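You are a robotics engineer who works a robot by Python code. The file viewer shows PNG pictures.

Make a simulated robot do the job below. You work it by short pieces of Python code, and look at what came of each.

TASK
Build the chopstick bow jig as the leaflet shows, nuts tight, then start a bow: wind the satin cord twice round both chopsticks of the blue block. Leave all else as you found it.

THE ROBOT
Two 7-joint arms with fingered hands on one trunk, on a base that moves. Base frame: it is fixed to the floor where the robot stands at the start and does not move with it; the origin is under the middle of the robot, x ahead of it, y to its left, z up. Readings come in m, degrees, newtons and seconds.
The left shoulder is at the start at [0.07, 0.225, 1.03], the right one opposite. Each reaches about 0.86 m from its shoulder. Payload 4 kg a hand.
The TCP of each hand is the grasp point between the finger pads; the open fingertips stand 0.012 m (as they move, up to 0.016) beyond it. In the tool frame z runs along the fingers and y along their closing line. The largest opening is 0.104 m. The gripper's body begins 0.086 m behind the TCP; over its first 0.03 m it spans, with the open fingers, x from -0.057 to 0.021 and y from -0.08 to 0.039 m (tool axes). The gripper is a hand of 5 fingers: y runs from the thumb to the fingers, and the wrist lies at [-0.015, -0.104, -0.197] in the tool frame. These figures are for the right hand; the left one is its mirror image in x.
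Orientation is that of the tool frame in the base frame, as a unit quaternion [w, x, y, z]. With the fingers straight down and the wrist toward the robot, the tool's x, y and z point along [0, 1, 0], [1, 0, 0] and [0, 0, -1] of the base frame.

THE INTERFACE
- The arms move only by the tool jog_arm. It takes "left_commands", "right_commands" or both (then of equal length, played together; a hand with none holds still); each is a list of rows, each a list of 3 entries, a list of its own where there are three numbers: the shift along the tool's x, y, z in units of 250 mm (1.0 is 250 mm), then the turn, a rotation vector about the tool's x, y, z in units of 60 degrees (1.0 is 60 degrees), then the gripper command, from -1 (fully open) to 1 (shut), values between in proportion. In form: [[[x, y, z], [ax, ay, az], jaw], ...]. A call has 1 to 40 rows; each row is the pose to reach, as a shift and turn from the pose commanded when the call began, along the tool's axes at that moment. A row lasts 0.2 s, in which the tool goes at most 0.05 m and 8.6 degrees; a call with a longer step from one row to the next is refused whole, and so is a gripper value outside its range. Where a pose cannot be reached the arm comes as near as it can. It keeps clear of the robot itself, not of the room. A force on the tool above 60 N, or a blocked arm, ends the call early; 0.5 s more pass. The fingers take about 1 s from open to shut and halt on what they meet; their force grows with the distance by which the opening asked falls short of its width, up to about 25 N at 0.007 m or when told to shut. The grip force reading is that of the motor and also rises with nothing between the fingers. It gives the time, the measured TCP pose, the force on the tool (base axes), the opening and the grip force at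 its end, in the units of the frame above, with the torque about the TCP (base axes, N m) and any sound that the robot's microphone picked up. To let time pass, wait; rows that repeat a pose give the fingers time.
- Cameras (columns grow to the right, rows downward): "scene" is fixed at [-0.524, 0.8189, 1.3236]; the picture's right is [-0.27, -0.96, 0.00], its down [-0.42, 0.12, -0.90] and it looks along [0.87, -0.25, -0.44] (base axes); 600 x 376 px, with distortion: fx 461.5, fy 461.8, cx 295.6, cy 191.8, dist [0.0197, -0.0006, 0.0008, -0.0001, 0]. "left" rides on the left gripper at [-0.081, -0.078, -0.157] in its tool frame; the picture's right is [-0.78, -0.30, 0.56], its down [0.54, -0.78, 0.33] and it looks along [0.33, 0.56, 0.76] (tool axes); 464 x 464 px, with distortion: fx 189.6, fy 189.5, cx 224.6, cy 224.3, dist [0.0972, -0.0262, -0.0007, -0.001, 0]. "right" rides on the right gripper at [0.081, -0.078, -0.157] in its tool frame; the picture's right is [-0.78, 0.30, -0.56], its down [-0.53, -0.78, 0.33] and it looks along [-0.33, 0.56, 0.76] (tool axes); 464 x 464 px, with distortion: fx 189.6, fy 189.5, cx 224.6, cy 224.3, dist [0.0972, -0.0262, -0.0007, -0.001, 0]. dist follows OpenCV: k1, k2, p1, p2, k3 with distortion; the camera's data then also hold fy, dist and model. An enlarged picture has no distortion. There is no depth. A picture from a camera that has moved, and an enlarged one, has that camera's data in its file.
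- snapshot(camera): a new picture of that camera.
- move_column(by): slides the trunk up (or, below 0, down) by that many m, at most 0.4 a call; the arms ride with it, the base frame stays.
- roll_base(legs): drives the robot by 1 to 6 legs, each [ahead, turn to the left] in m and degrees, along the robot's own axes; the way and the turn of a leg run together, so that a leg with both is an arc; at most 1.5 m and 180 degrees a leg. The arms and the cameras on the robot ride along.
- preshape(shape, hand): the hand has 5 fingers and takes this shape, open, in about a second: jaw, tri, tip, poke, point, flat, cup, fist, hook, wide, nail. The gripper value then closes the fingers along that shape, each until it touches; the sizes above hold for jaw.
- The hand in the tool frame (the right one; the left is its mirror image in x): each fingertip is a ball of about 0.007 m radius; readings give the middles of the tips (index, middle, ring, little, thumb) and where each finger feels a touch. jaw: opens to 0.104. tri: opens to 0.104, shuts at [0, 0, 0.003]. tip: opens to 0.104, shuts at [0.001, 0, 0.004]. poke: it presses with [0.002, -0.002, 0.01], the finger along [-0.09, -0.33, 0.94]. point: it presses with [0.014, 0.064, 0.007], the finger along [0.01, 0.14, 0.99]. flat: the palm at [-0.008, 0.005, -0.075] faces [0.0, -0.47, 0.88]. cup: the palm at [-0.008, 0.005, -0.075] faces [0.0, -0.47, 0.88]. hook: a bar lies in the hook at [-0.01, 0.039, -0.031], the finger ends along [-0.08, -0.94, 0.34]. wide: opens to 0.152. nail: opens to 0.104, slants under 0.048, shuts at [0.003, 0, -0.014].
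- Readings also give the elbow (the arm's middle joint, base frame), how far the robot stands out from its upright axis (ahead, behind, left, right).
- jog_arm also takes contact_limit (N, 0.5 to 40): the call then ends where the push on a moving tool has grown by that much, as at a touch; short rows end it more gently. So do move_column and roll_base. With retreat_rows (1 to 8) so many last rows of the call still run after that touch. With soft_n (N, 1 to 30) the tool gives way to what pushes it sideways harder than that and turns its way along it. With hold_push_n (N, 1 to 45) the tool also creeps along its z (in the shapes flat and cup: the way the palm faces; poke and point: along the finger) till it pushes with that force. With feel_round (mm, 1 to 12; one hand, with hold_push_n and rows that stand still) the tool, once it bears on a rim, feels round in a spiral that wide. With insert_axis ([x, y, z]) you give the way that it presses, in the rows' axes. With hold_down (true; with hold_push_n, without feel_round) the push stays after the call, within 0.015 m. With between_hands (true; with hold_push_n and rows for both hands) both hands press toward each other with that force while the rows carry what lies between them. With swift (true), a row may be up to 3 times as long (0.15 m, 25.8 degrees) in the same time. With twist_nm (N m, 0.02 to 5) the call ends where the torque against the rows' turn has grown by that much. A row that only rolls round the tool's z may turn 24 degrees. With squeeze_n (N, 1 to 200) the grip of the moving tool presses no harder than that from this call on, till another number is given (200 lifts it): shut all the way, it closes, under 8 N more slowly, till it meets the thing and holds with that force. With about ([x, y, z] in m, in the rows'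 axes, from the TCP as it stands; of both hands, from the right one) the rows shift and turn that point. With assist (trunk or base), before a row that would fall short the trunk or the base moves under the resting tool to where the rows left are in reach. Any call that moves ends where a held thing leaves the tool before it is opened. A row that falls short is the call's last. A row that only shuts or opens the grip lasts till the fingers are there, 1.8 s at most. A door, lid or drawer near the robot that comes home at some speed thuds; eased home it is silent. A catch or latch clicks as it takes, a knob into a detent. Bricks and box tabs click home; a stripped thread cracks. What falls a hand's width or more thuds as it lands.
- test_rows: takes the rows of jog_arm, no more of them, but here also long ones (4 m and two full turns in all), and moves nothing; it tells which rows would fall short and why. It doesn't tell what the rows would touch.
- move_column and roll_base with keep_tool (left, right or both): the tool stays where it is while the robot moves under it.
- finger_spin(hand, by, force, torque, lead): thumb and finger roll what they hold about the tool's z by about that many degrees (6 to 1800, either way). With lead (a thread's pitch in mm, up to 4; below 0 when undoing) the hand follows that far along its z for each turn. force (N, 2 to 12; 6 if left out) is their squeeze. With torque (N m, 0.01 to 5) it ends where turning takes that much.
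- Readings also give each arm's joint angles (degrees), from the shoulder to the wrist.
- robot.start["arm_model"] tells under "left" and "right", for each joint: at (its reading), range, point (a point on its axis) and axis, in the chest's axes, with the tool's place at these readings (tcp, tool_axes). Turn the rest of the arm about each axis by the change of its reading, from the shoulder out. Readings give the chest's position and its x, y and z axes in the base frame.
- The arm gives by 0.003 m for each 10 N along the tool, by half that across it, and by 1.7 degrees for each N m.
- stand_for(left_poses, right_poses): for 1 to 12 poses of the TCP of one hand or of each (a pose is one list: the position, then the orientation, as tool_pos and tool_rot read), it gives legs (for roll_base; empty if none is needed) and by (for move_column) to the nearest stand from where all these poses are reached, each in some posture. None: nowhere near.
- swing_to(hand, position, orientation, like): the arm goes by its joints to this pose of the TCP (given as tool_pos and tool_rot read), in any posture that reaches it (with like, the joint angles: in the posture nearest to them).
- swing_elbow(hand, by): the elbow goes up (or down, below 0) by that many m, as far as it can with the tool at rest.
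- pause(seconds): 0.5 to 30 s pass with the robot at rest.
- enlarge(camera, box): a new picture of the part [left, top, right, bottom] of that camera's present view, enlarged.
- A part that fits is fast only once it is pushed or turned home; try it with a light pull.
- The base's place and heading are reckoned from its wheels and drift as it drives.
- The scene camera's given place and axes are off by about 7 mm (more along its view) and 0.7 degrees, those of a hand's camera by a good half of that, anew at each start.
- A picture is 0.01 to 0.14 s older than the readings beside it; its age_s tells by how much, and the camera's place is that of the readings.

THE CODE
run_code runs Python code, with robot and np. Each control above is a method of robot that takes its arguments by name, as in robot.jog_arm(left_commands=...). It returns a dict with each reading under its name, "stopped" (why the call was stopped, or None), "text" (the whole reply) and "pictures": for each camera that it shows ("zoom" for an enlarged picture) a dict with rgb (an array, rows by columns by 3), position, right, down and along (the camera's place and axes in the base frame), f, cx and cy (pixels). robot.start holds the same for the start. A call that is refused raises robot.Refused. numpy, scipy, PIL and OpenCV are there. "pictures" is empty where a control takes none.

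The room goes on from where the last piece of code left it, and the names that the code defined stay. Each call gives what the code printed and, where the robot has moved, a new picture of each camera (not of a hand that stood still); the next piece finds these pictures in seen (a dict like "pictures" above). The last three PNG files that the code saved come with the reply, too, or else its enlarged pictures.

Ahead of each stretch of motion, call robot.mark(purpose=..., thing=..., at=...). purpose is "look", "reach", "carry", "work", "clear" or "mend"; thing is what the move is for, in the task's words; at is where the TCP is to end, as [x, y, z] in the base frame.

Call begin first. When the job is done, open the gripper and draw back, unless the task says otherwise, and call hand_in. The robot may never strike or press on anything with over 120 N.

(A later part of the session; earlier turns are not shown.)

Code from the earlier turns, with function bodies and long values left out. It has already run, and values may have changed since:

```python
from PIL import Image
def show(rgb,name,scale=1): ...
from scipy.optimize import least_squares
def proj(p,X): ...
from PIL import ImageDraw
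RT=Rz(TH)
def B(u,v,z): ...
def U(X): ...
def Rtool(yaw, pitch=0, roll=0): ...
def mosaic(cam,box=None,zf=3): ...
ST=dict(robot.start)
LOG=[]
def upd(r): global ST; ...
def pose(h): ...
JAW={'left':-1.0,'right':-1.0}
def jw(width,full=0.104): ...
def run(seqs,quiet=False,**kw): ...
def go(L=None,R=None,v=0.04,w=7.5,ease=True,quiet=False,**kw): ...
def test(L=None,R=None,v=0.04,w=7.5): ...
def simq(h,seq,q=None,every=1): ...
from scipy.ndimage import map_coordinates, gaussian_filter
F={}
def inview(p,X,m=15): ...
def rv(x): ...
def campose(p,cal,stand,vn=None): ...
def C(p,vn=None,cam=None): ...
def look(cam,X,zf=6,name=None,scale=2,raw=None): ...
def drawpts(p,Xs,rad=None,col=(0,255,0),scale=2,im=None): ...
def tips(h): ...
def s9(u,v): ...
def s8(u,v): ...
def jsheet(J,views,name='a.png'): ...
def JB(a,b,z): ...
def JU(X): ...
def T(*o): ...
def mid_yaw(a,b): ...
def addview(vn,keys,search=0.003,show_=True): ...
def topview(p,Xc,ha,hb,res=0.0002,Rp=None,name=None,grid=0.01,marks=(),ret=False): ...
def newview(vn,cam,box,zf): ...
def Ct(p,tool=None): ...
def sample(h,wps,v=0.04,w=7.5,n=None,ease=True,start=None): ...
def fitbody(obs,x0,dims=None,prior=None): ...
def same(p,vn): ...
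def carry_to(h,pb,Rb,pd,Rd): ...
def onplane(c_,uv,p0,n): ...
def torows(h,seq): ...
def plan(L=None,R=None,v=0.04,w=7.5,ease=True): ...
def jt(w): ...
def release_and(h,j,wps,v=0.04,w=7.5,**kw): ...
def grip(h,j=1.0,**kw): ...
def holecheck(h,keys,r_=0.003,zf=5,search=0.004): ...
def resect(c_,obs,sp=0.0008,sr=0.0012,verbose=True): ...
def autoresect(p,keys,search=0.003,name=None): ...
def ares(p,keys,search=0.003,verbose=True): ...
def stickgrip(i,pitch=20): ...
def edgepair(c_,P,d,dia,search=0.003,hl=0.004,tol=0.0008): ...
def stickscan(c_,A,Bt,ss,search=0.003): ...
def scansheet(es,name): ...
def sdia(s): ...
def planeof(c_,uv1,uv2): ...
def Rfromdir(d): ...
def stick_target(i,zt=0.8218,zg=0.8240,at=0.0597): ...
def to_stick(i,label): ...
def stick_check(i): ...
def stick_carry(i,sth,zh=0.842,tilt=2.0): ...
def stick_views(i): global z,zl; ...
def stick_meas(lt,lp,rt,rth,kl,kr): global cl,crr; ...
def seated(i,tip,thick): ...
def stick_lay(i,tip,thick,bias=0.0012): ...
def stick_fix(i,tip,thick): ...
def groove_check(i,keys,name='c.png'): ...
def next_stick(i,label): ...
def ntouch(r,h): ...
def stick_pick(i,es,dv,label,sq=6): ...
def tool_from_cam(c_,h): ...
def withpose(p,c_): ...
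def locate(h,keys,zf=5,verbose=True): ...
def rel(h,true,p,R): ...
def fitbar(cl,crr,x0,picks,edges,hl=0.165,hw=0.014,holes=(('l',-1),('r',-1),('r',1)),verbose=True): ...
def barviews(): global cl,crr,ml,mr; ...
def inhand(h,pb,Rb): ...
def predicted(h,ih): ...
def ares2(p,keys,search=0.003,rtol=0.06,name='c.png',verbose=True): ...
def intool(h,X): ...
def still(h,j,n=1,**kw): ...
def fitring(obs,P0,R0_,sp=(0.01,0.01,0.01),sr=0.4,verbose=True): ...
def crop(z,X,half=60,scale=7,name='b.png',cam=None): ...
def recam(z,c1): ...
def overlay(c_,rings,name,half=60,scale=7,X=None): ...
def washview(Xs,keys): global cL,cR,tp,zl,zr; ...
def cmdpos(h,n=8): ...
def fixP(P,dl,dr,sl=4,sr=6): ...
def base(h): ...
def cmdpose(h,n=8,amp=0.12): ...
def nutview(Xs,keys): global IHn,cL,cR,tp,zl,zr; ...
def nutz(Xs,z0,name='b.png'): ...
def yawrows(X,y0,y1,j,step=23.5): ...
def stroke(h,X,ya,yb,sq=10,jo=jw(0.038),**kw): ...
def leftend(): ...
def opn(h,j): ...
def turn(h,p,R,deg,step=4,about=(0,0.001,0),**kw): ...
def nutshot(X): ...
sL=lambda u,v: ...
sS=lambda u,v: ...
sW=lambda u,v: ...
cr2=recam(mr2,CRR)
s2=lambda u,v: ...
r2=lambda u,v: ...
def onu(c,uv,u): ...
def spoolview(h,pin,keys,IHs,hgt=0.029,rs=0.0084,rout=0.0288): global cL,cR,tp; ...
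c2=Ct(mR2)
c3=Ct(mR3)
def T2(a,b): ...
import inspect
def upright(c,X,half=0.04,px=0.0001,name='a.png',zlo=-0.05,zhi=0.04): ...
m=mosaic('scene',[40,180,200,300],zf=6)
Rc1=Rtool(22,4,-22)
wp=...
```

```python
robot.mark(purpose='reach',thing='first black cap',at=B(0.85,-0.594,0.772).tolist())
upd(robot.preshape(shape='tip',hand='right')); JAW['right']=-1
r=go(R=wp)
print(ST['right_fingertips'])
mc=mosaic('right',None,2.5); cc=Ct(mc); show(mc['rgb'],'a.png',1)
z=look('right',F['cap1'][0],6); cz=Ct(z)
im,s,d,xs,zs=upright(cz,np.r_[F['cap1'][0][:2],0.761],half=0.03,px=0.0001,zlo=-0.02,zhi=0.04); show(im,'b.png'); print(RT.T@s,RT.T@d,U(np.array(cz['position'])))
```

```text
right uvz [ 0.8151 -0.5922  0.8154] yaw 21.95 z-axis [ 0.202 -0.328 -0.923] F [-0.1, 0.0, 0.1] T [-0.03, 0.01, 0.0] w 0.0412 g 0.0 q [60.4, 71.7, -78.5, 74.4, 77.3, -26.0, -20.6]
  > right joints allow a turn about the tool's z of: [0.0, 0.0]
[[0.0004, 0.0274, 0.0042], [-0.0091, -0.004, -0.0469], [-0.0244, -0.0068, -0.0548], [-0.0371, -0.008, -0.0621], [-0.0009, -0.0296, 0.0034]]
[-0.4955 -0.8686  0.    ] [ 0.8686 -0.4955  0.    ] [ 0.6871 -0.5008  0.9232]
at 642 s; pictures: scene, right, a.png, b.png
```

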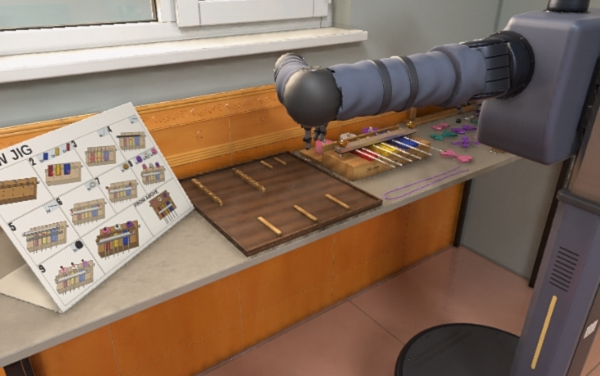

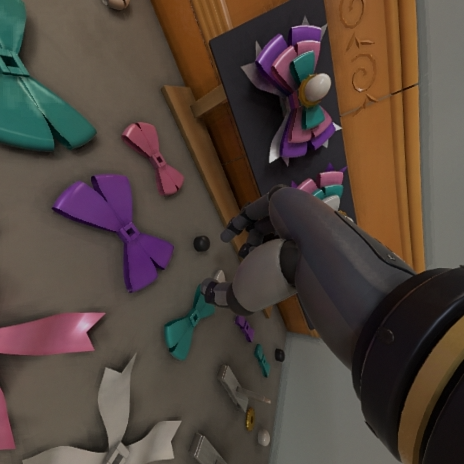

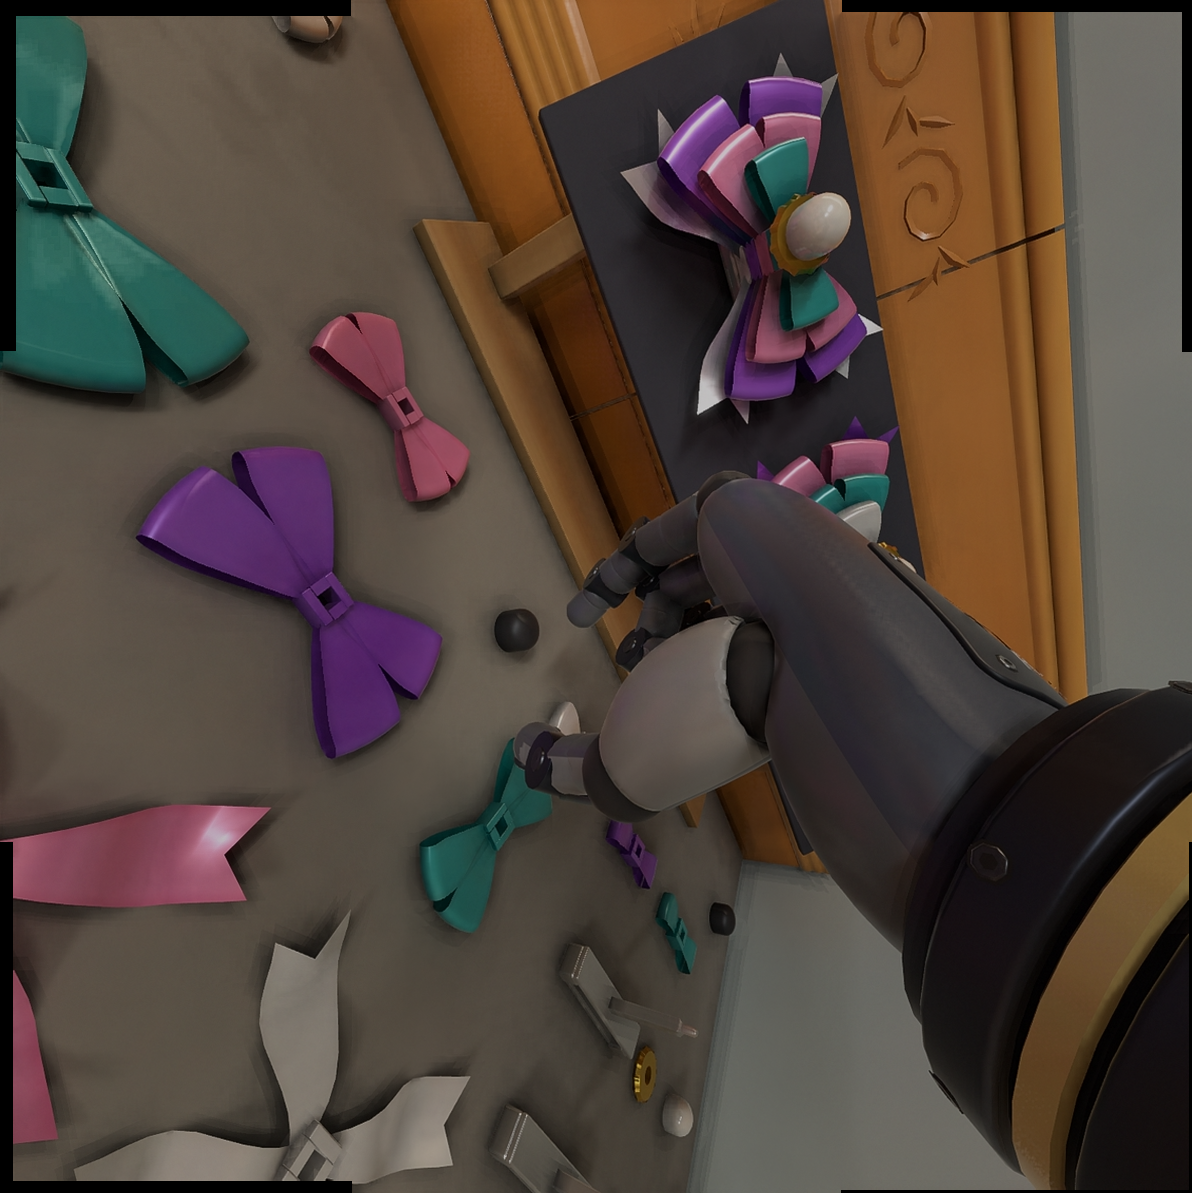

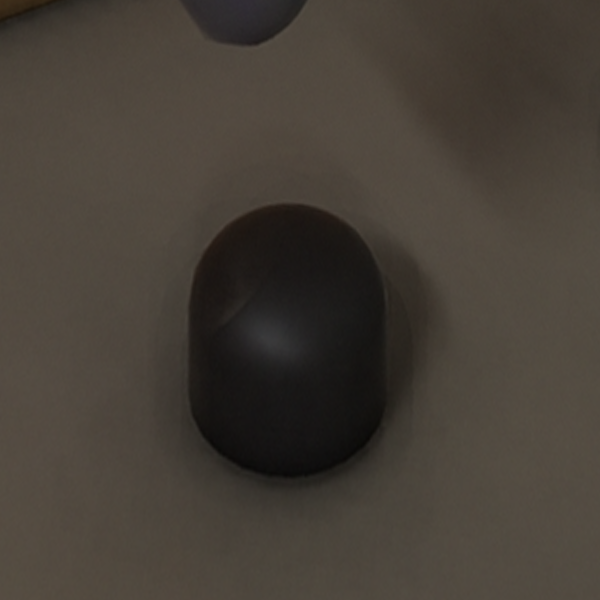

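```python
CAPR=0.0098
def capsil(c,P,R=None,h0=0.009,cd=0.0057,r=None):
    R=np.eye(3) if R is None else R; r=CAPR if r is None else r
    th=np.linspace(0,2*np.pi,120,endpoint=False); prof=[(r,0)]+[(r*np.cos(t),h0+cd*np.sin(t)) for t in np.linspace(0,np.pi/2,16)]
    pts=np.array([[a*np.cos(t),a*np.sin(t),z_] for a,z_ in prof for t in th]); uv=proj(c,P+pts@R.T)
    from scipy.spatial import ConvexHull
    hv=uv[ConvexHull(uv).vertices]; hv=np.vstack([hv,hv[:1]]); L=np.r_[0,np.cumsum(np.linalg.norm(np.diff(hv,axis=0),axis=1))]
    t=np.linspace(0,L[-1],72,endpoint=False); q=np.stack([np.interp(t,L,hv[:,i]) for i in (0,1)],1)
    tg=np.roll(q,-1,0)-np.roll(q,1,0); tg/=np.linalg.norm(tg,axis=1)[:,None]; n=np.stack([tg[:,1],-tg[:,0]],1)
    if np.mean(np.sum(n*(q-q.mean(0)),1))<0: n=-n
    return q,n
def drawsil(c,P,R=None,half=0.022,size=600,extra=(),**kw):
    u,v=proj(c,P+[0,0,0.007])[0]; dist=np.linalg.norm(P-np.array(c['position'])); hp=int(half*c['f']/dist*1.2); sc=size/(2*hp); x0,y0=int(u-hp),int(v-hp)
    im=Image.fromarray(np.asarray(c['rgb']).astype(np.uint8)).crop((x0,y0,x0+2*hp,y0+2*hp)).resize((size,size),Image.BICUBIC)
    im=Image.fromarray((255*(np.asarray(im)/255.)**0.6).astype(np.uint8)); d=ImageDraw.Draw(im)
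    for pts,col in [(capsil(c,P,R,**kw)[0],(0,255,0))]+[(proj(c,e),(255,0,0)) for e in extra]:
        for a,b in pts: a=(a-x0+.5)*sc; b=(b-y0+.5)*sc; d.ellipse([a-1,b-1,a+1,b+1],fill=col)
    return np.asarray(im)
def capedges(c,P,R=None,rng=0.002,**kw):
    q,n=capsil(c,P,R,**kw); g=gaussian_filter(np.log(np.asarray(c['rgb']).astype(np.float32).mean(2)+6),1.0)
    m=rng*c['f']/np.linalg.norm(P-np.array(c['position']))*1.2; t=np.arange(-m,m+.01,0.25)
    pr=map_coordinates(g,[q[:,1,None]+n[:,1,None]*t,q[:,0,None]+n[:,0,None]*t],order=1); gr=np.gradient(pr,axis=1)*4
    i=gr.argmax(1); return q+n*t[i][:,None],gr.max(1)
def capfit(cs,P0,sp=(0.01,0.01,0.0005),R0_=None,sr=1e-4,thr=0.04,its=(0.003,0.0015,0.0007),**kw):
    P=P0.copy(); R0_=np.eye(3) if R0_ is None else R0_; x=np.zeros(5)
    for rng in its:
        E=[]
        for c in cs:
            e,w=capedges(c,P0+x[:3],R0_@rv([x[3],x[4],0]),rng,**kw); E.append(e[w>thr])
        def f(x):
            out=[]
            for c,e in zip(cs,E):
                q,n=capsil(c,P0+x[:3],R0_@rv([x[3],x[4],0]),**kw); k=np.argmin(((e[:,None]-q[None])**2).sum(2),1)
                out+=list(np.sum((e-q[k])*n[k],1)*np.linalg.norm(P0-np.array(c['position']))/c['f']/0.0002)
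            return np.array(out+list(x[:3]/np.array(sp)*3)+list(x[3:]/sr*3))
        s=least_squares(f,x,x_scale=[1e-3]*3+[0.05]*2,loss='soft_l1',diff_step=None,jac=lambda x:np.stack([(f(x+d_)-f(x-d_))/(2*np.abs(d_).sum()) for d_ in np.diag([1e-4]*3+[5e-3]*2)],1),max_nfev=12); x=s.x
    print('capfit n',[len(e) for e in E],'rms mm %.2f'%(np.sqrt(np.mean(s.fun[:-5]**2))*0.2),'tilt',np.round(np.degrees(x[3:]),1))
    return P0+x[:3],R0_@rv([x[3],x[4],0])
Pc,_=capfit([cz],np.r_[F['cap1'][0][:2],0.761],sp=(0.01,0.01,1e-5)); print(U(Pc))
show(drawsil(cz,Pc),'a.png')
cz_h=cz; Pc_h=Pc.copy()
```

```text
capfit n [72] rms mm 0.10 tilt [-0. -0.]
[ 0.8517 -0.5931  0.761 ]
at 642 s; pictures: a.png
```

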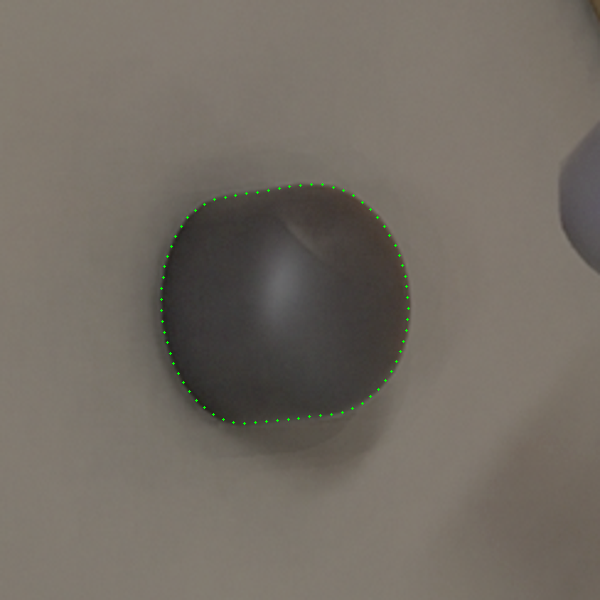

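```python
Rc1=Rtool(22,2,-22); PCT=np.array([0.0001,-0.0007,0.0038])
off=base('right')[0]-pose('right')[0]; print(off)
tg=Pc+[0,0,0.0085]-Rc1@PCT+off*0.5
r=go(R=[(tg+[0,0,0.024],Rc1,jw(0.034)),(tg+[0,0,0.004],Rc1,jw(0.034),0.012)],v=0.025)
z=look('right',Pc,6); cz=Ct(z)
Pc,_=capfit([cz],Pc,sp=(0.01,0.01,1e-5)); print(U(Pc),'cmd',U(base('right')[0]))
t=tips('right'); print('tips',U(t[0]),U(t[4]),'mid-cap in tool',pose('right')[1].T@((t[0]+t[4])/2-Pc-[0,0,0.0125]))
def ballpts(c,X,r=0.007):
    d=X-np.array(c['position']); d/=np.linalg.norm(d); a=np.cross(d,[0,0,1.]); a/=np.linalg.norm(a); b=np.cross(d,a)
    return np.array([X+r*(a*np.cos(t)+b*np.sin(t)) for t in np.linspace(0,2*np.pi,24,endpoint=False)])
show(drawsil(cz,Pc,half=0.035,size=900,extra=[ballpts(cz,t[0]),ballpts(cz,t[4])]),'a.png')
```

```text
[-0.0001  0.0023 -0.0002]
right uvz [ 0.851  -0.5914  0.7755] yaw 21.88 z-axis [ 0.167 -0.336 -0.927] F [-0.3, 0.6, -0.2] T [-0.01, 0.01, 0.01] w 0.0331 g 0.0 q [61.7, 61.5, -80.9, 59.9, 84.3, -25.6, -29.8]
  > right joints allow a turn about the tool's z of: [0.0, 0.0]
capfit n [72] rms mm 0.18 tilt [0. 0.]
[ 0.8494 -0.5922  0.761 ] cmd [ 0.8517 -0.5911  0.777 ]
tips [ 0.8752 -0.5827  0.7724] [ 0.8273 -0.6021  0.7719] mid-cap in tool [-0.0003  0.0017  0.0016]
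at 643 s; pictures: scene, right, a.png
```

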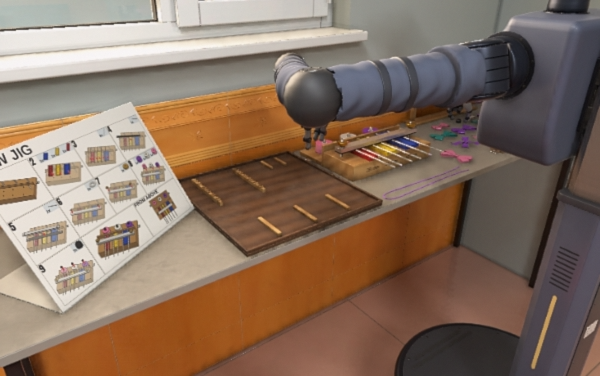

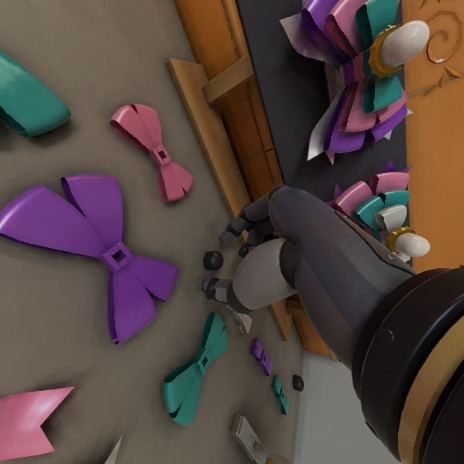

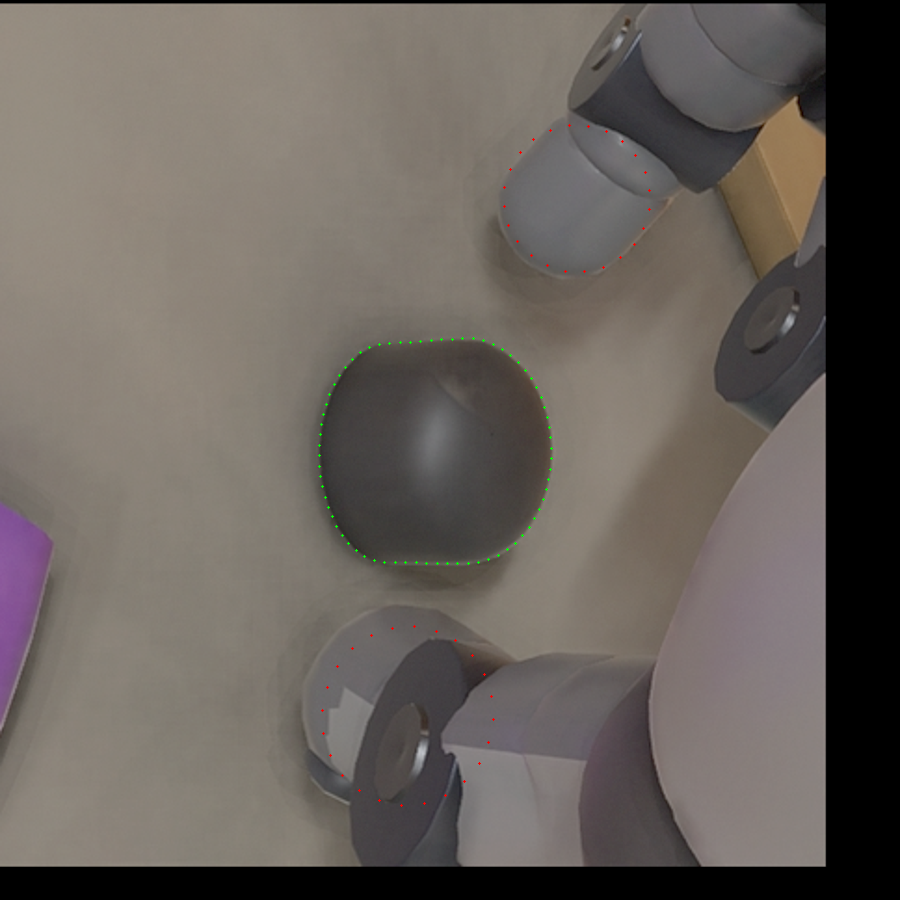

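```python
p,R=base('right')
r=go(R=[(p+[0,0,-0.0042],R,jw(0.034))],v=0.002,contact_limit=2)
z=look('right',Pc,6); cz=Ct(z,base('right'))
Pc,_=capfit([cz],Pc,sp=(0.01,0.01,1e-5)); print(U(Pc),'cmd',U(base('right')[0]))
p,R=base('right'); t=[p+R@np.array(x) for x in ST['right_fingertips']]; e=(t[0]+t[4])/2-Pc; hx=np.cross(R[:,1],[0,0,-1.]); hx/=np.linalg.norm(hx); print('side err',e@hx,'along',e@R[:,1],'height',e[2])
show(drawsil(cz,Pc,half=0.035,size=700,extra=[ballpts(cz,t[0]),ballpts(cz,t[4],0.0085)]),'a.png')
```

```text
right uvz [ 0.8513 -0.591   0.7741] yaw 21.84 z-axis [ 0.168 -0.338 -0.926] F [-0.9, -0.8, 0.7] T [0.04, 0.02, 0.01] w 0.0331 g 0.0 q [61.4, 61.3, -80.8, 59.5, 84.5, -25.4, -30.2]
  > right_touch: [-, -, -, -, [0.0047, -0.0286, 0.0124]]
  > right joints allow a turn about the tool's z of: [0.0, 0.0]
  > stopped in row 3 (right hand): the force on the tool changed by as much as was asked; the commanded pose now lies on the row's line, as far along as the tool got
STOPPED stopped in row 3 (right hand): the force on the tool changed by as much as was asked; the commanded pose now lies on the row's line, as far along as the tool got
capfit n [72] rms mm 0.14 tilt [-0. -0.]
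[ 0.8509 -0.5925  0.761 ] cmd [ 0.8518 -0.5911  0.7737]
side err -0.00018356995019197557 along 0.001852741520083861 height 0.00939742259102394
at 645 s; pictures: scene, a.png
```

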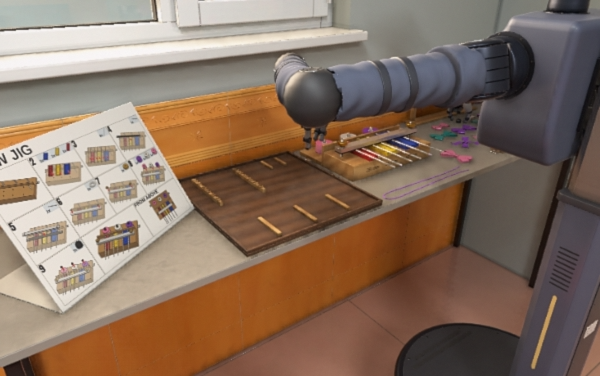

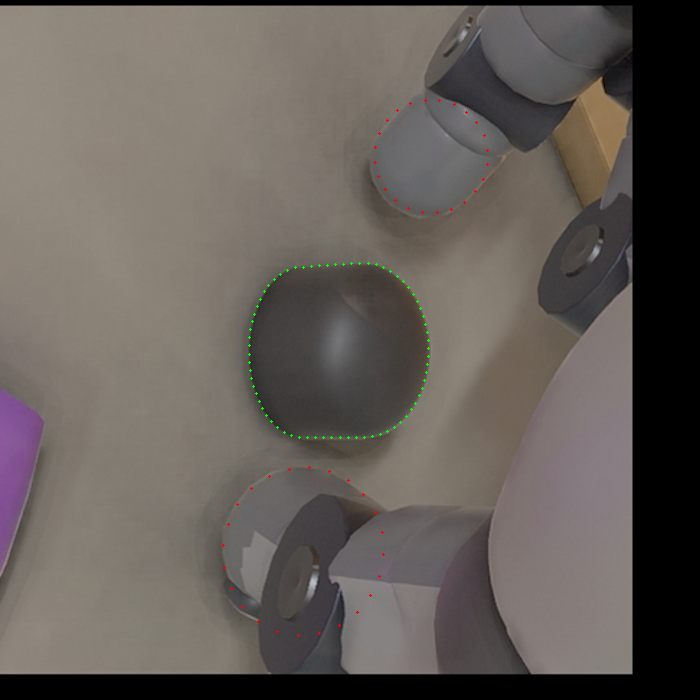

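```python
p,R=base('right'); hy=R[:,1].copy(); hy[2]=0; hy/=np.linalg.norm(hy)
p2=p-0.002*hy+[0,0,0.0002]
r=run({'right':[(p2,R,jw(0.028))]+[(p2,R,1)]*5},squeeze_n=10)
print(ST['right_fingertips'])
z=look('right',Pc,6); cz=Ct(z,base('right'))
Pc,Rcap=capfit([cz],Pc,sp=(0.01,0.01,1e-5),thr=0.06); print(U(Pc),'cmd',U(base('right')[0]))
p,R=base('right'); t=[p+R@np.array(x) for x in ST['right_fingertips']]; e=(t[0]+t[4])/2-Pc; print('side err',e@hx,'along',e@R[:,1],'height',e[2])
show(drawsil(cz,Pc,half=0.03,size=800,extra=[ballpts(cz,t[0]),ballpts(cz,t[4],0.0085)]),'a.png')
```

```text
right uvz [ 0.8491 -0.5917  0.7744] yaw 21.84 z-axis [ 0.168 -0.338 -0.926] F [-1.1, 0.2, 2.6] T [0.01, -0.02, -0.01] w 0.0197 g 4.8 q [61.3, 61.6, -80.8, 60.0, 84.3, -25.3, -29.9]
  > left_mean force: [-0.08, 0.07, -0.18]
  > right_mean force: [-0.12, 0.14, 1.78]
  > right_touch: [[0.001, 0.01, 0.005], -, -, -, [0.0006, -0.009, 0.0046]]
  > right joints allow a turn about the tool's z of: [0.0, 0.0]
[[0.0009, 0.0156, 0.0032], [-0.0082, -0.0033, -0.0555], [-0.0244, -0.0051, -0.063], [-0.0371, -0.0074, -0.0676], [-0.0003, -0.0153, 0.002]]
capfit n [54] rms mm 0.17 tilt [0. 0.]
[ 0.8504 -0.5928  0.761 ] cmd [ 0.85   -0.5914  0.774 ]
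side err 0.0007184487532205228 along 0.0006374754129063458 height 0.010504458767142122
at 647 s; pictures: scene, right, a.png
```

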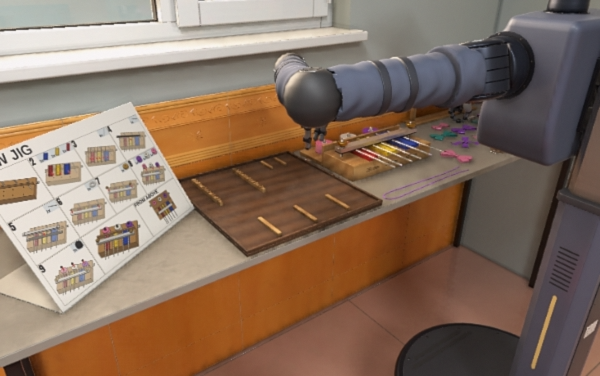

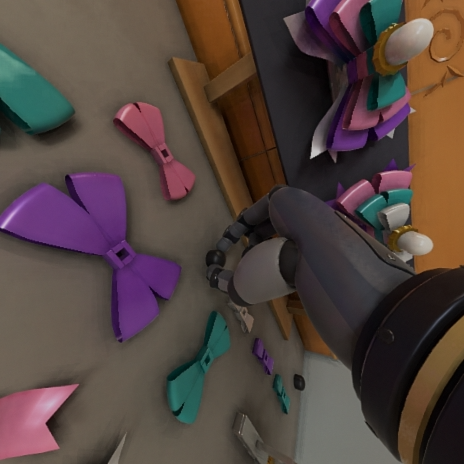

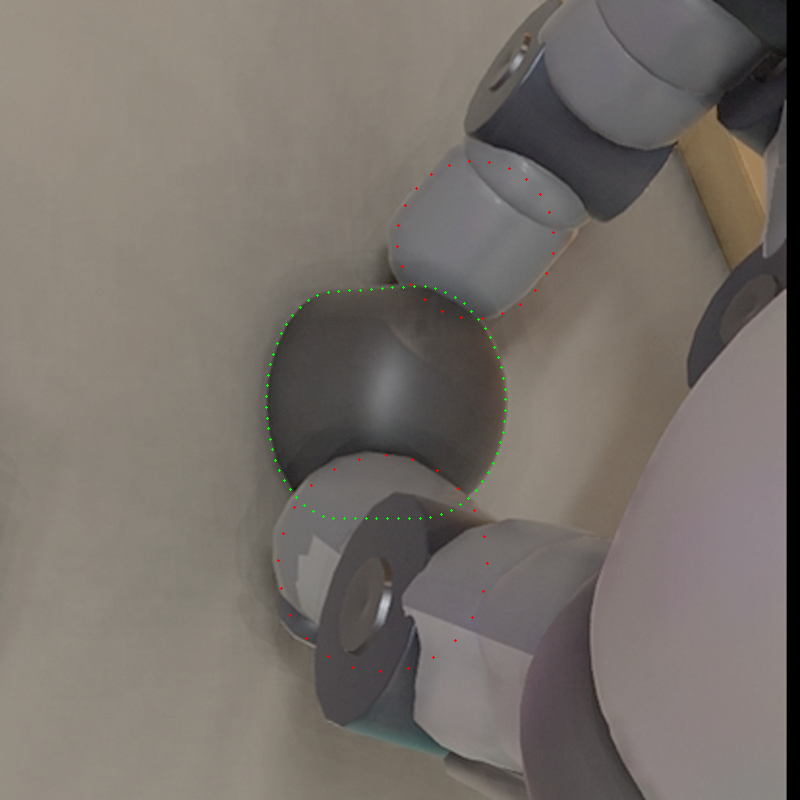

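```python
p,R=base('right'); IHc=(R.T@(Pc-p),R.T@Rcap)
robot.mark(purpose='carry',thing='first black cap to the left spool pin',at=(F['sp1'][0]+[0,0,0.012]).tolist())
r=go(R=[(p+[0,0,0.012],R,1)],v=0.004)
print(ST['right_fingertips'])
def capinhand(thr=0.06,name='a.png'):
    p,R=base('right'); P=p+R@IHc[0]; z=look('right',P+[0,0,0.007],6); c=Ct(z,(p,R))
    P2,R2=capfit([c],P,sp=(0.0012,0.0012,0.0012),R0_=R@IHc[1],sr=0.1,thr=thr,its=(0.002,0.001,0.0006))
    print('in tool',R.T@(P2-p),'was',IHc[0],'axis',RT.T@R2[:,2]); show(drawsil(c,P2,R2,half=0.03,size=800),name); return P2,R2
_=capinhand()
```

```text
right uvz [ 0.8485 -0.5919  0.7839] yaw 21.83 z-axis [ 0.167 -0.337 -0.927] F [0.0, 0.5, 1.2] T [-0.02, -0.02, -0.02] w 0.0026 g 0.0 q [62.1, 62.5, -80.5, 61.2, 83.6, -26.4, -29.2]
  > right joints allow a turn about the tool's z of: [0.0, 0.0]
  > stopped in row 5 (right hand): the held thing left the tool; the commanded pose is now the measured one
STOPPED stopped in row 5 (right hand): the held thing left the tool; the commanded pose is now the measured one
[[0.0007, 0.0101, 0.0039], [-0.0091, -0.0041, -0.048], [-0.0251, -0.0068, -0.0553], [-0.0355, -0.0078, -0.0625], [0.0005, -0.0097, 0.0027]]
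capfit n [22] rms mm 0.35 tilt [ 2.4 -1.5]
in tool [ 0.0051 -0.0015  0.0162] was [ 0.0036 -0.0005  0.0126] axis [-0.0386 -0.0303  0.9988]
at 648 s; pictures: scene, right, a.png
```

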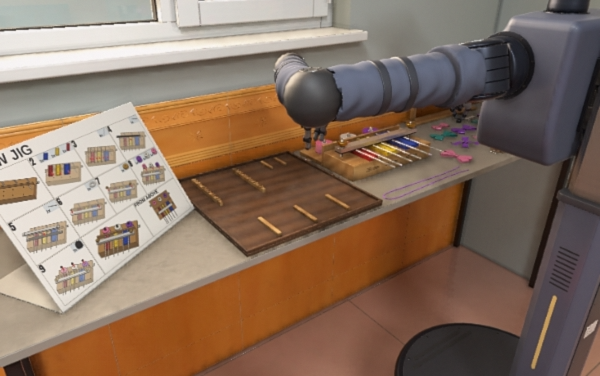

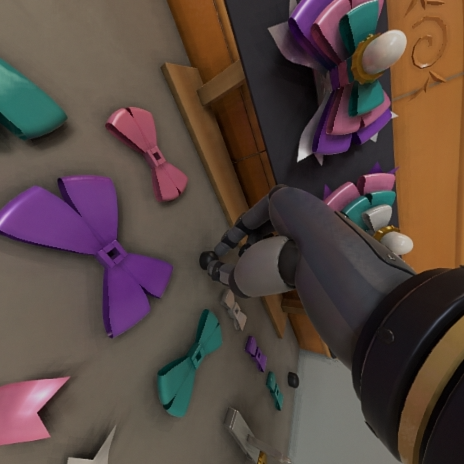

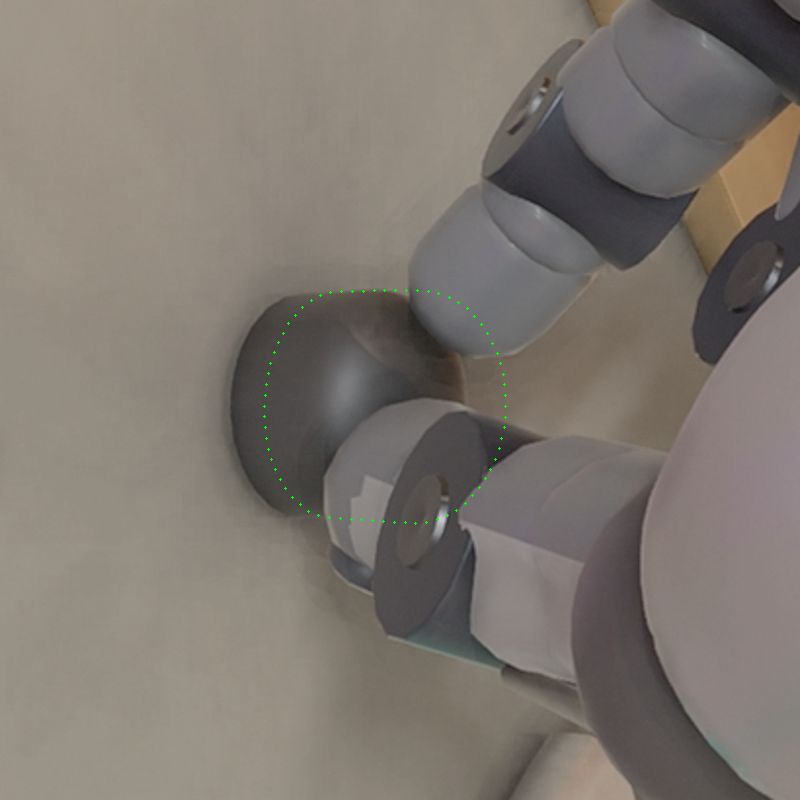

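```python
for i,l in enumerate(LOG):
    for h in ('left','right'):
        ft=l.get(h+'_fingertips')
        if ft is not None and ft[0][2]<0.001 and ft[1][2]<-0.03 and (i==0 or abs(LOG[i-1].get(h+'_width',9)-l[h+'_width'])>0.0008):
            print(i,h,l['time_s'],'w',l[h+'_width'],'g',l[h+'_grasp_force'],ft[0],ft[4],'z',l[h+'_tool_pos'][2],l.get(h+'_touch'))
for h0 in (0.005,0.006,0.007,0.008,0.009,0.010):
    for cd in (0.0147-h0-0.0007,0.0147-h0,0.0147-h0+0.0007):
        print(h0,round(cd,4),end=' '); capfit([cz_h],Pc_h,sp=(0.01,0.01,0.01),h0=h0,cd=cd,its=(0.001,))
```

```text
87 left 202.2 w 0.0301 g 0.0 [-0.0021, 0.0205, -0.0135] [-0.0022, -0.0234, -0.0148] z 0.7815 None
88 left 203.3 w 0.0279 g 0.1 [-0.0021, 0.0205, -0.0135] [-0.0027, -0.0214, -0.0147] z 0.7649 None
90 left 205.5 w 0.0176 g 0.1 [-0.0024, 0.0139, -0.0138] [-0.0021, -0.0159, -0.0152] z 0.7601 [[-0.0057, 0.0149, -0.007], None, None, None, None]
91 left 207.0 w 0.009 g 5.3 [-0.0029, 0.0108, -0.0144] [-0.0021, -0.0135, -0.0152] z 0.7606 [[-0.0036, 0.0092, -0.0075], None, None, None, [-0.0009, -0.0092, -0.0081]]
97 left 216.2 w 0.0273 g 0.0 [-0.0023, 0.0212, -0.0137] [-0.0031, -0.0221, -0.0149] z 0.8498 None
99 left 221.3 w 0.0003 g 0.1 [-0.0141, 0.0664, -0.0019] [-0.0182, 0.0333, -0.0271] z 0.8204 None
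102 left 227.2 w 0.0959 g 0.1 [-0.0128, 0.0618, -0.0004] [-0.0183, 0.0311, -0.0272] z 0.7749 None
105 left 236.9 w 0.0243 g 0.1 [-0.0031, 0.0183, -0.0136] [-0.0023, -0.0212, -0.0164] z 0.7654 None
106 left 238.1 w 0.0265 g 0.1 [-0.0027, 0.0197, -0.0141] [-0.0024, -0.0203, -0.0154] z 0.761 [[-0.006, 0.0156, -0.0072], None, None, None, None]
107 left 240.8 w 0.0089 g 5.0 [-0.0037, 0.0102, -0.0147] [-0.0032, -0.0143, -0.0154] z 0.7603 [[-0.0041, 0.0081, -0.0074], None, None, None, [-0.0016, -0.0093, -0.0082]]
112 left 253.8 w 0.0274 g 0.1 [-0.002, 0.0221, -0.0132] [-0.0018, -0.0218, -0.0144] z 0.8497 None
0.005 0.009 capfit n [72] rms mm 0.25 tilt [-0. -0.]
0.005 0.0097 capfit n [72] rms mm 0.24 tilt [-0. -0.]
0.005 0.0104 capfit n [72] rms mm 0.21 tilt [-0. -0.]
0.006 0.008 capfit n [72] rms mm 0.24 tilt [-0. -0.]
0.006 0.0087 capfit n [72] rms mm 0.20 tilt [-0. -0.]
0.006 0.0094 capfit n [72] rms mm 0.16 tilt [-0. -0.]
0.007 0.007 capfit n [72] rms mm 0.21 tilt [-0. -0.]
0.007 0.0077 capfit n [72] rms mm 0.15 tilt [-0. -0.]
0.007 0.0084 capfit n [72] rms mm 0.12 tilt [-0. -0.]
0.008 0.006 capfit n [72] rms mm 0.17 tilt [-0. -0.]
0.008 0.0067 capfit n [72] rms mm 0.10 tilt [-0. -0.]
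0.008 0.0074 capfit n [72] rms mm 0.07 tilt [-0.  0.]
0.009 0.005 capfit n [72] rms mm 0.14 tilt [-0. -0.]
0.009 0.0057 capfit n [72] rms mm 0.09 tilt [-0. -0.]
0.009 0.0064 capfit n [72] rms mm 0.08 tilt [0. 0.]
0.01 0.004 capfit n [72] rms mm 0.13 tilt [-0. -0.]
0.01 0.0047 capfit n [72] rms mm 0.11 tilt [-0.  0.]
0.01 0.0054 capfit n [72] rms mm 0.13 tilt [-0.  0.]
at 648 s; pictures: none, as the robot has not moved
```

```python
CAPK=dict(h0=0.008,cd=0.0073)
capsil.__defaults__=(None,0.008,0.0073,None)
p,R=base('right'); z=look('right',Pc,6); cz=Ct(z,(p,R)); Pc,_=capfit([cz],Pc,sp=(0.01,0.01,1e-5),thr=0.06); print(U(Pc))
mlow=mosaic('right',None,2.5); clow=Ct(mlow,(p,R))
Rc1=Rtool(20,0,-7)
robot.mark(purpose='mend',thing='first black cap, gripped anew lower down',at=(Pc+[0,0,-0.007]).tolist())
r=go(R=[(p+[0,0,0.008],R,jw(0.02)),(B(0.818,-0.60,0.803),Rc1,jw(0.06))],v=0.025,quiet=True)
upd(robot.preshape(shape='nail',hand='right')); JAW['right']=-1
PCN=np.array([0.0022,-0.001,-0.014])
tg=np.r_[Pc[:2],0.7605+0.0072]-Rc1@PCN
r=go(R=[(B(0.83,-0.598,0.795),Rc1,jw(0.05),0.008),(tg+[0,0,0.022],Rc1,jw(0.033),0.01)],v=0.01)
print(ST['right_fingertips'])
p,R=base('right'); mc2=mosaic('right',None,2.5); cc2=Ct(mc2,(p,R)); show(mc2['rgb'],'b.png',1)
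def capcheck(thr=0.05,zc=None,rb=(0.007,0.0085)):
    global Pc,hx,hy,cz
    p,R=base('right'); z=look('right',Pc+[0,0,0.012],5); cz=Ct(z,(p,R))
    Pc,_=capfit([cz],Pc if zc is None else np.r_[Pc[:2],zc],sp=(0.01,0.01,1e-5),thr=thr)
    t=[p+R@np.array(x) for x in ST['right_fingertips']]; e=(t[0]+t[4])/2-Pc; hx=np.cross(R[:,1],[0,0,-1.]); hx/=np.linalg.norm(hx); hy=np.cross([0,0,-1.],hx)
    print('cap',U(Pc),'cmd',U(p),'side err %.4f along %.4f'%(e@hx,e@hy),'heights',t[0][2]-Pc[2],t[4][2]-Pc[2])
    show(drawsil(cz,Pc,half=0.04,size=800,extra=[ballpts(cz,t[0],rb[0]),ballpts(cz,t[4],rb[1])]),'a.png'); return e
e=capcheck()
```

```text
capfit n [51] rms mm 0.28 tilt [0. 0.]
[ 0.8506 -0.5955  0.761 ]
right uvz [ 0.8522 -0.5968  0.7764] yaw 19.84 z-axis [ 0.045 -0.111 -0.993] F [0.1, 0.1, -0.4] T [-0.01, 0.02, -0.04] w 0.0365 g 1.0 q [61.8, 53.6, -70.4, 38.8, 107.1, -43.3, -52.4]
  > right joints allow a turn about the tool's z of: [10.0, -10.0]
[[0.0024, 0.0237, -0.0143], [-0.0083, -0.0041, -0.0475], [-0.0247, -0.0074, -0.056], [-0.0355, -0.0078, -0.0625], [0.0014, -0.0254, -0.0146]]
capfit n [70] rms mm 0.10 tilt [-0.  0.]
cap [ 0.8494 -0.596   0.761 ] cmd [ 0.8529 -0.5986  0.7764] side err 0.0000 along 0.0016 heights 0.02932571072014556 0.029787159000148278
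at 652 s; pictures: scene, right, b.png, a.png
```

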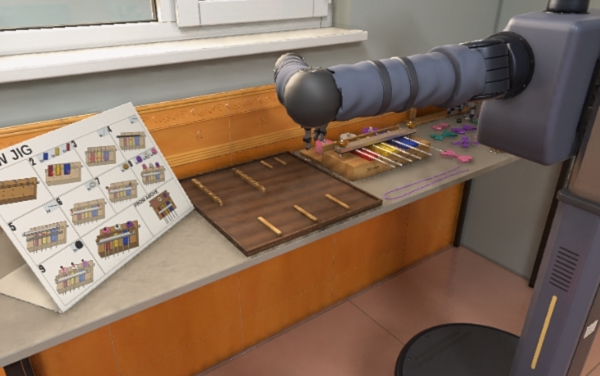

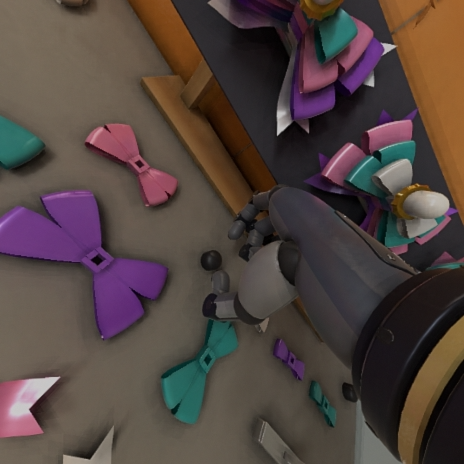

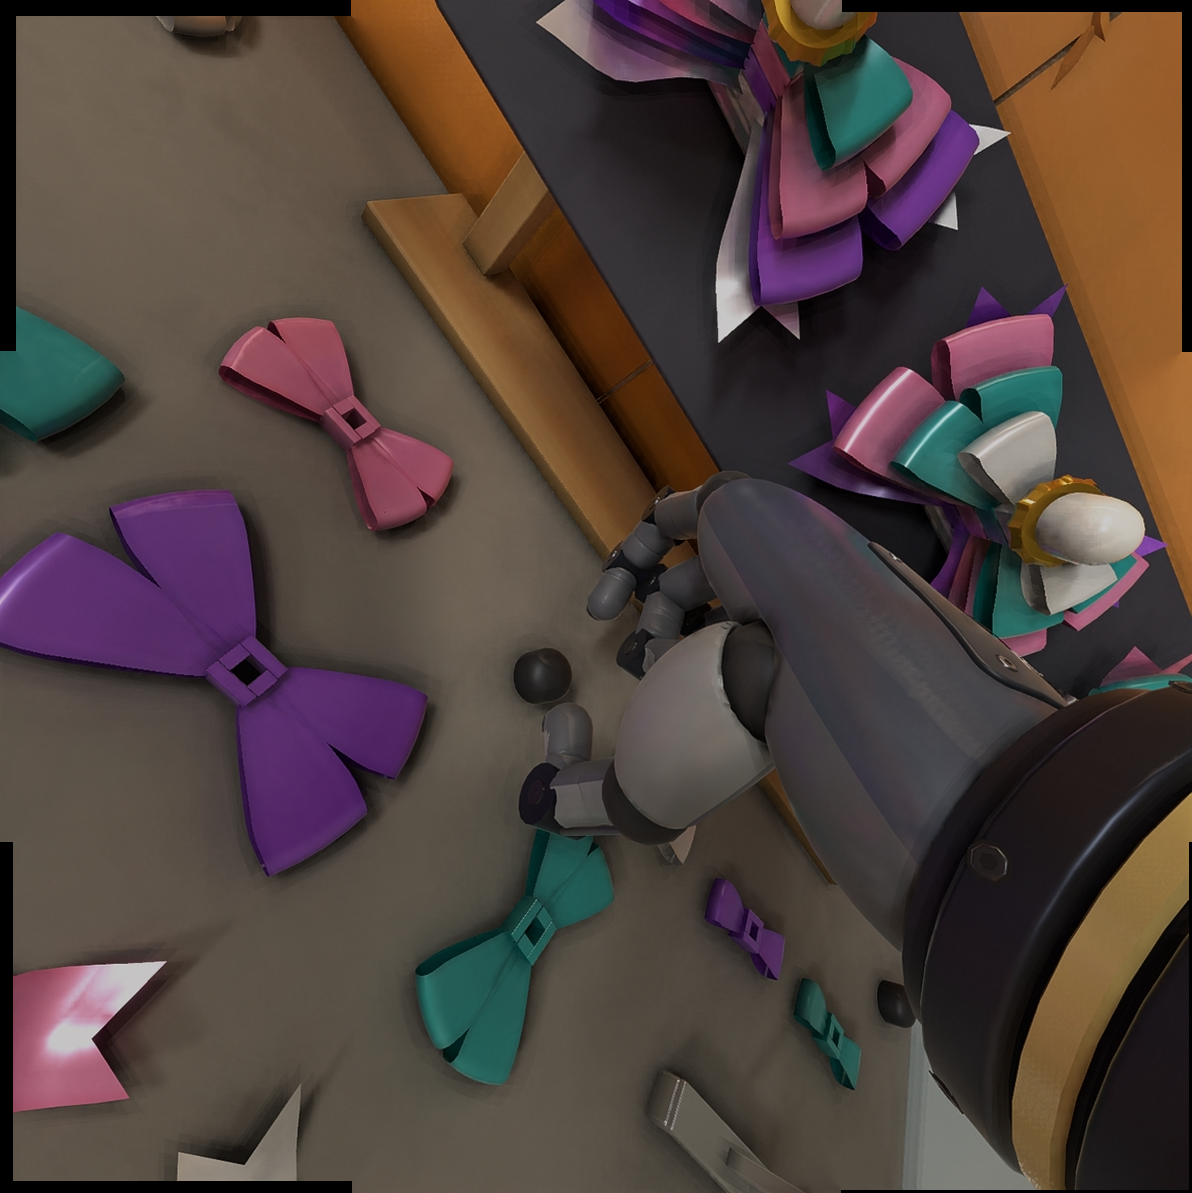

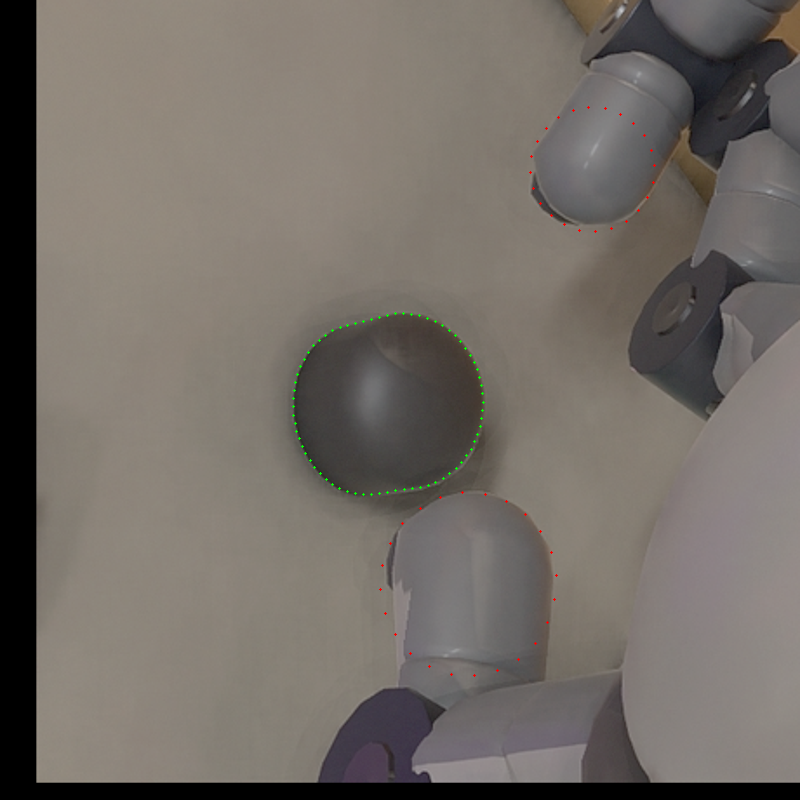

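```python
p,R=base('right'); R2=Rtool(15,0,-7); pc=p+R@PCN-0.0018*hy; p2=pc-R2@PCN
r=go(R=[(p2+[0,0,-0.017],R2,jw(0.028)),(p2+[0,0,-0.0255],R2,jw(0.028),0.002)],v=0.008,contact_limit=2.5)
print(ST['right_fingertips'])
e=capcheck()
```

```text
right uvz [ 0.8509 -0.5988  0.7538] yaw 14.96 z-axis [ 0.034 -0.113 -0.993] F [-0.4, 0.6, 1.6] T [0.03, -0.01, -0.01] w 0.0283 g 0.0 q [59.6, 52.6, -71.1, 38.5, 105.1, -38.8, -46.7]
  > right_touch: [[0.0055, 0.0182, -0.0061], -, -, -, -]
  > right joints allow a turn about the tool's z of: [0.0, -10.0]
  > stopped in row 8 (right hand): the force on the tool changed by as much as was asked; the commanded pose now lies on the row's line, as far along as the tool got
STOPPED stopped in row 8 (right hand): the force on the tool changed by as much as was asked; the commanded pose now lies on the row's line, as far along as the tool got
[[0.0016, 0.0214, -0.0145], [-0.0092, -0.0044, -0.0482], [-0.0247, -0.007, -0.055], [-0.0376, -0.0081, -0.0626], [0.0015, -0.0218, -0.015]]
capfit n [72] rms mm 0.25 tilt [0. 0.]
cap [ 0.8478 -0.595   0.761 ] cmd [ 0.8507 -0.5987  0.7526] side err -0.0010 along 0.0016 heights 0.00583721392988823 0.006314831074399119
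at 654 s; pictures: scene, right, a.png
```

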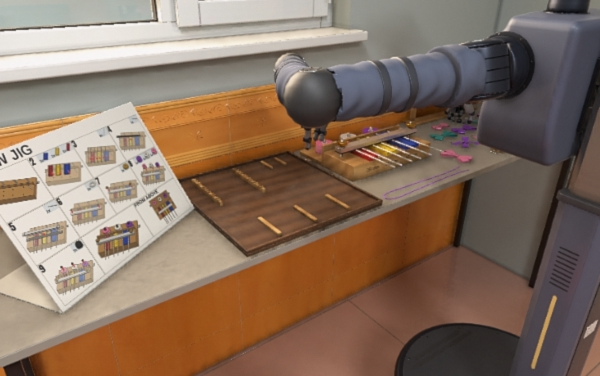

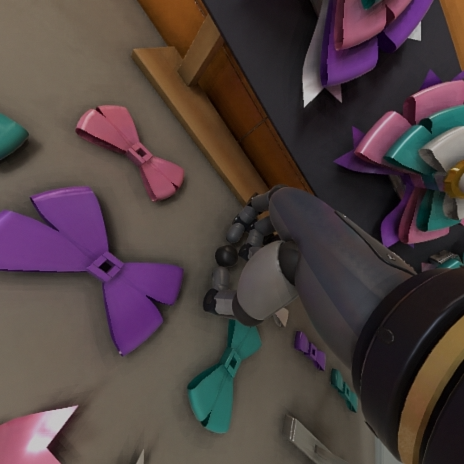

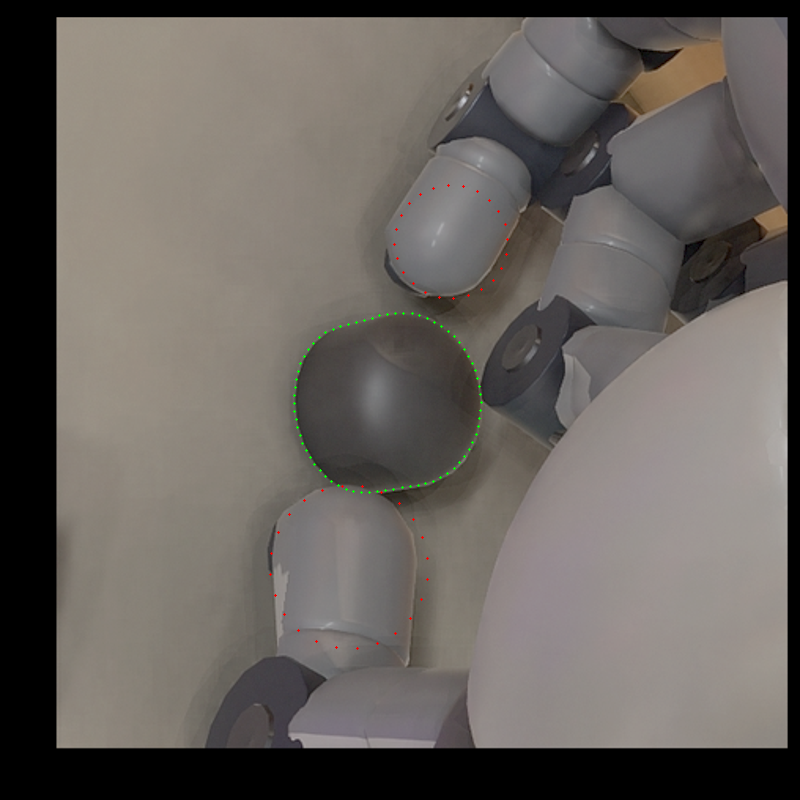

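```python
def capcheck(thr=0.05,zc=None,rb=(0.0066,0.0082),xt=0.0025):
    global Pc,hx,hy,cz
    p,R=base('right'); z=look('right',Pc+[0,0,0.012],5); cz=Ct(z,(p,R))
    Pc,_=capfit([cz],Pc if zc is None else np.r_[Pc[:2],zc],sp=(0.01,0.01,1e-5),thr=thr)
    ft=np.array(ST['right_fingertips']); ft[:,0]=xt; ft[0,2]=-0.0138; ft[4,2]=-0.015
    t=[p+R@x for x in ft]; e=(t[0]+t[4])/2-Pc; hx=np.cross(R[:,1],[0,0,-1.]); hx/=np.linalg.norm(hx); hy=np.cross([0,0,-1.],hx)
    print('cap',U(Pc),'cmd',U(p),'side err %.4f along %.4f'%(e@hx,e@hy+0.0008),'heights',t[0][2]-Pc[2],t[4][2]-Pc[2])
    show(drawsil(cz,Pc,half=0.035,size=800,extra=[ballpts(cz,t[0],rb[0]),ballpts(cz,t[4],rb[1])]),'a.png'); return e+0.0008*hy
e=capcheck(zc=0.7588)
```

```text
capfit n [72] rms mm 0.12 tilt [ 0. -0.]
cap [ 0.8494 -0.5962  0.7588] cmd [ 0.8507 -0.5987  0.7526] side err 0.0014 along 0.0012 heights 0.00723147205746133 0.008391501794021372
at 654 s; pictures: a.png
```

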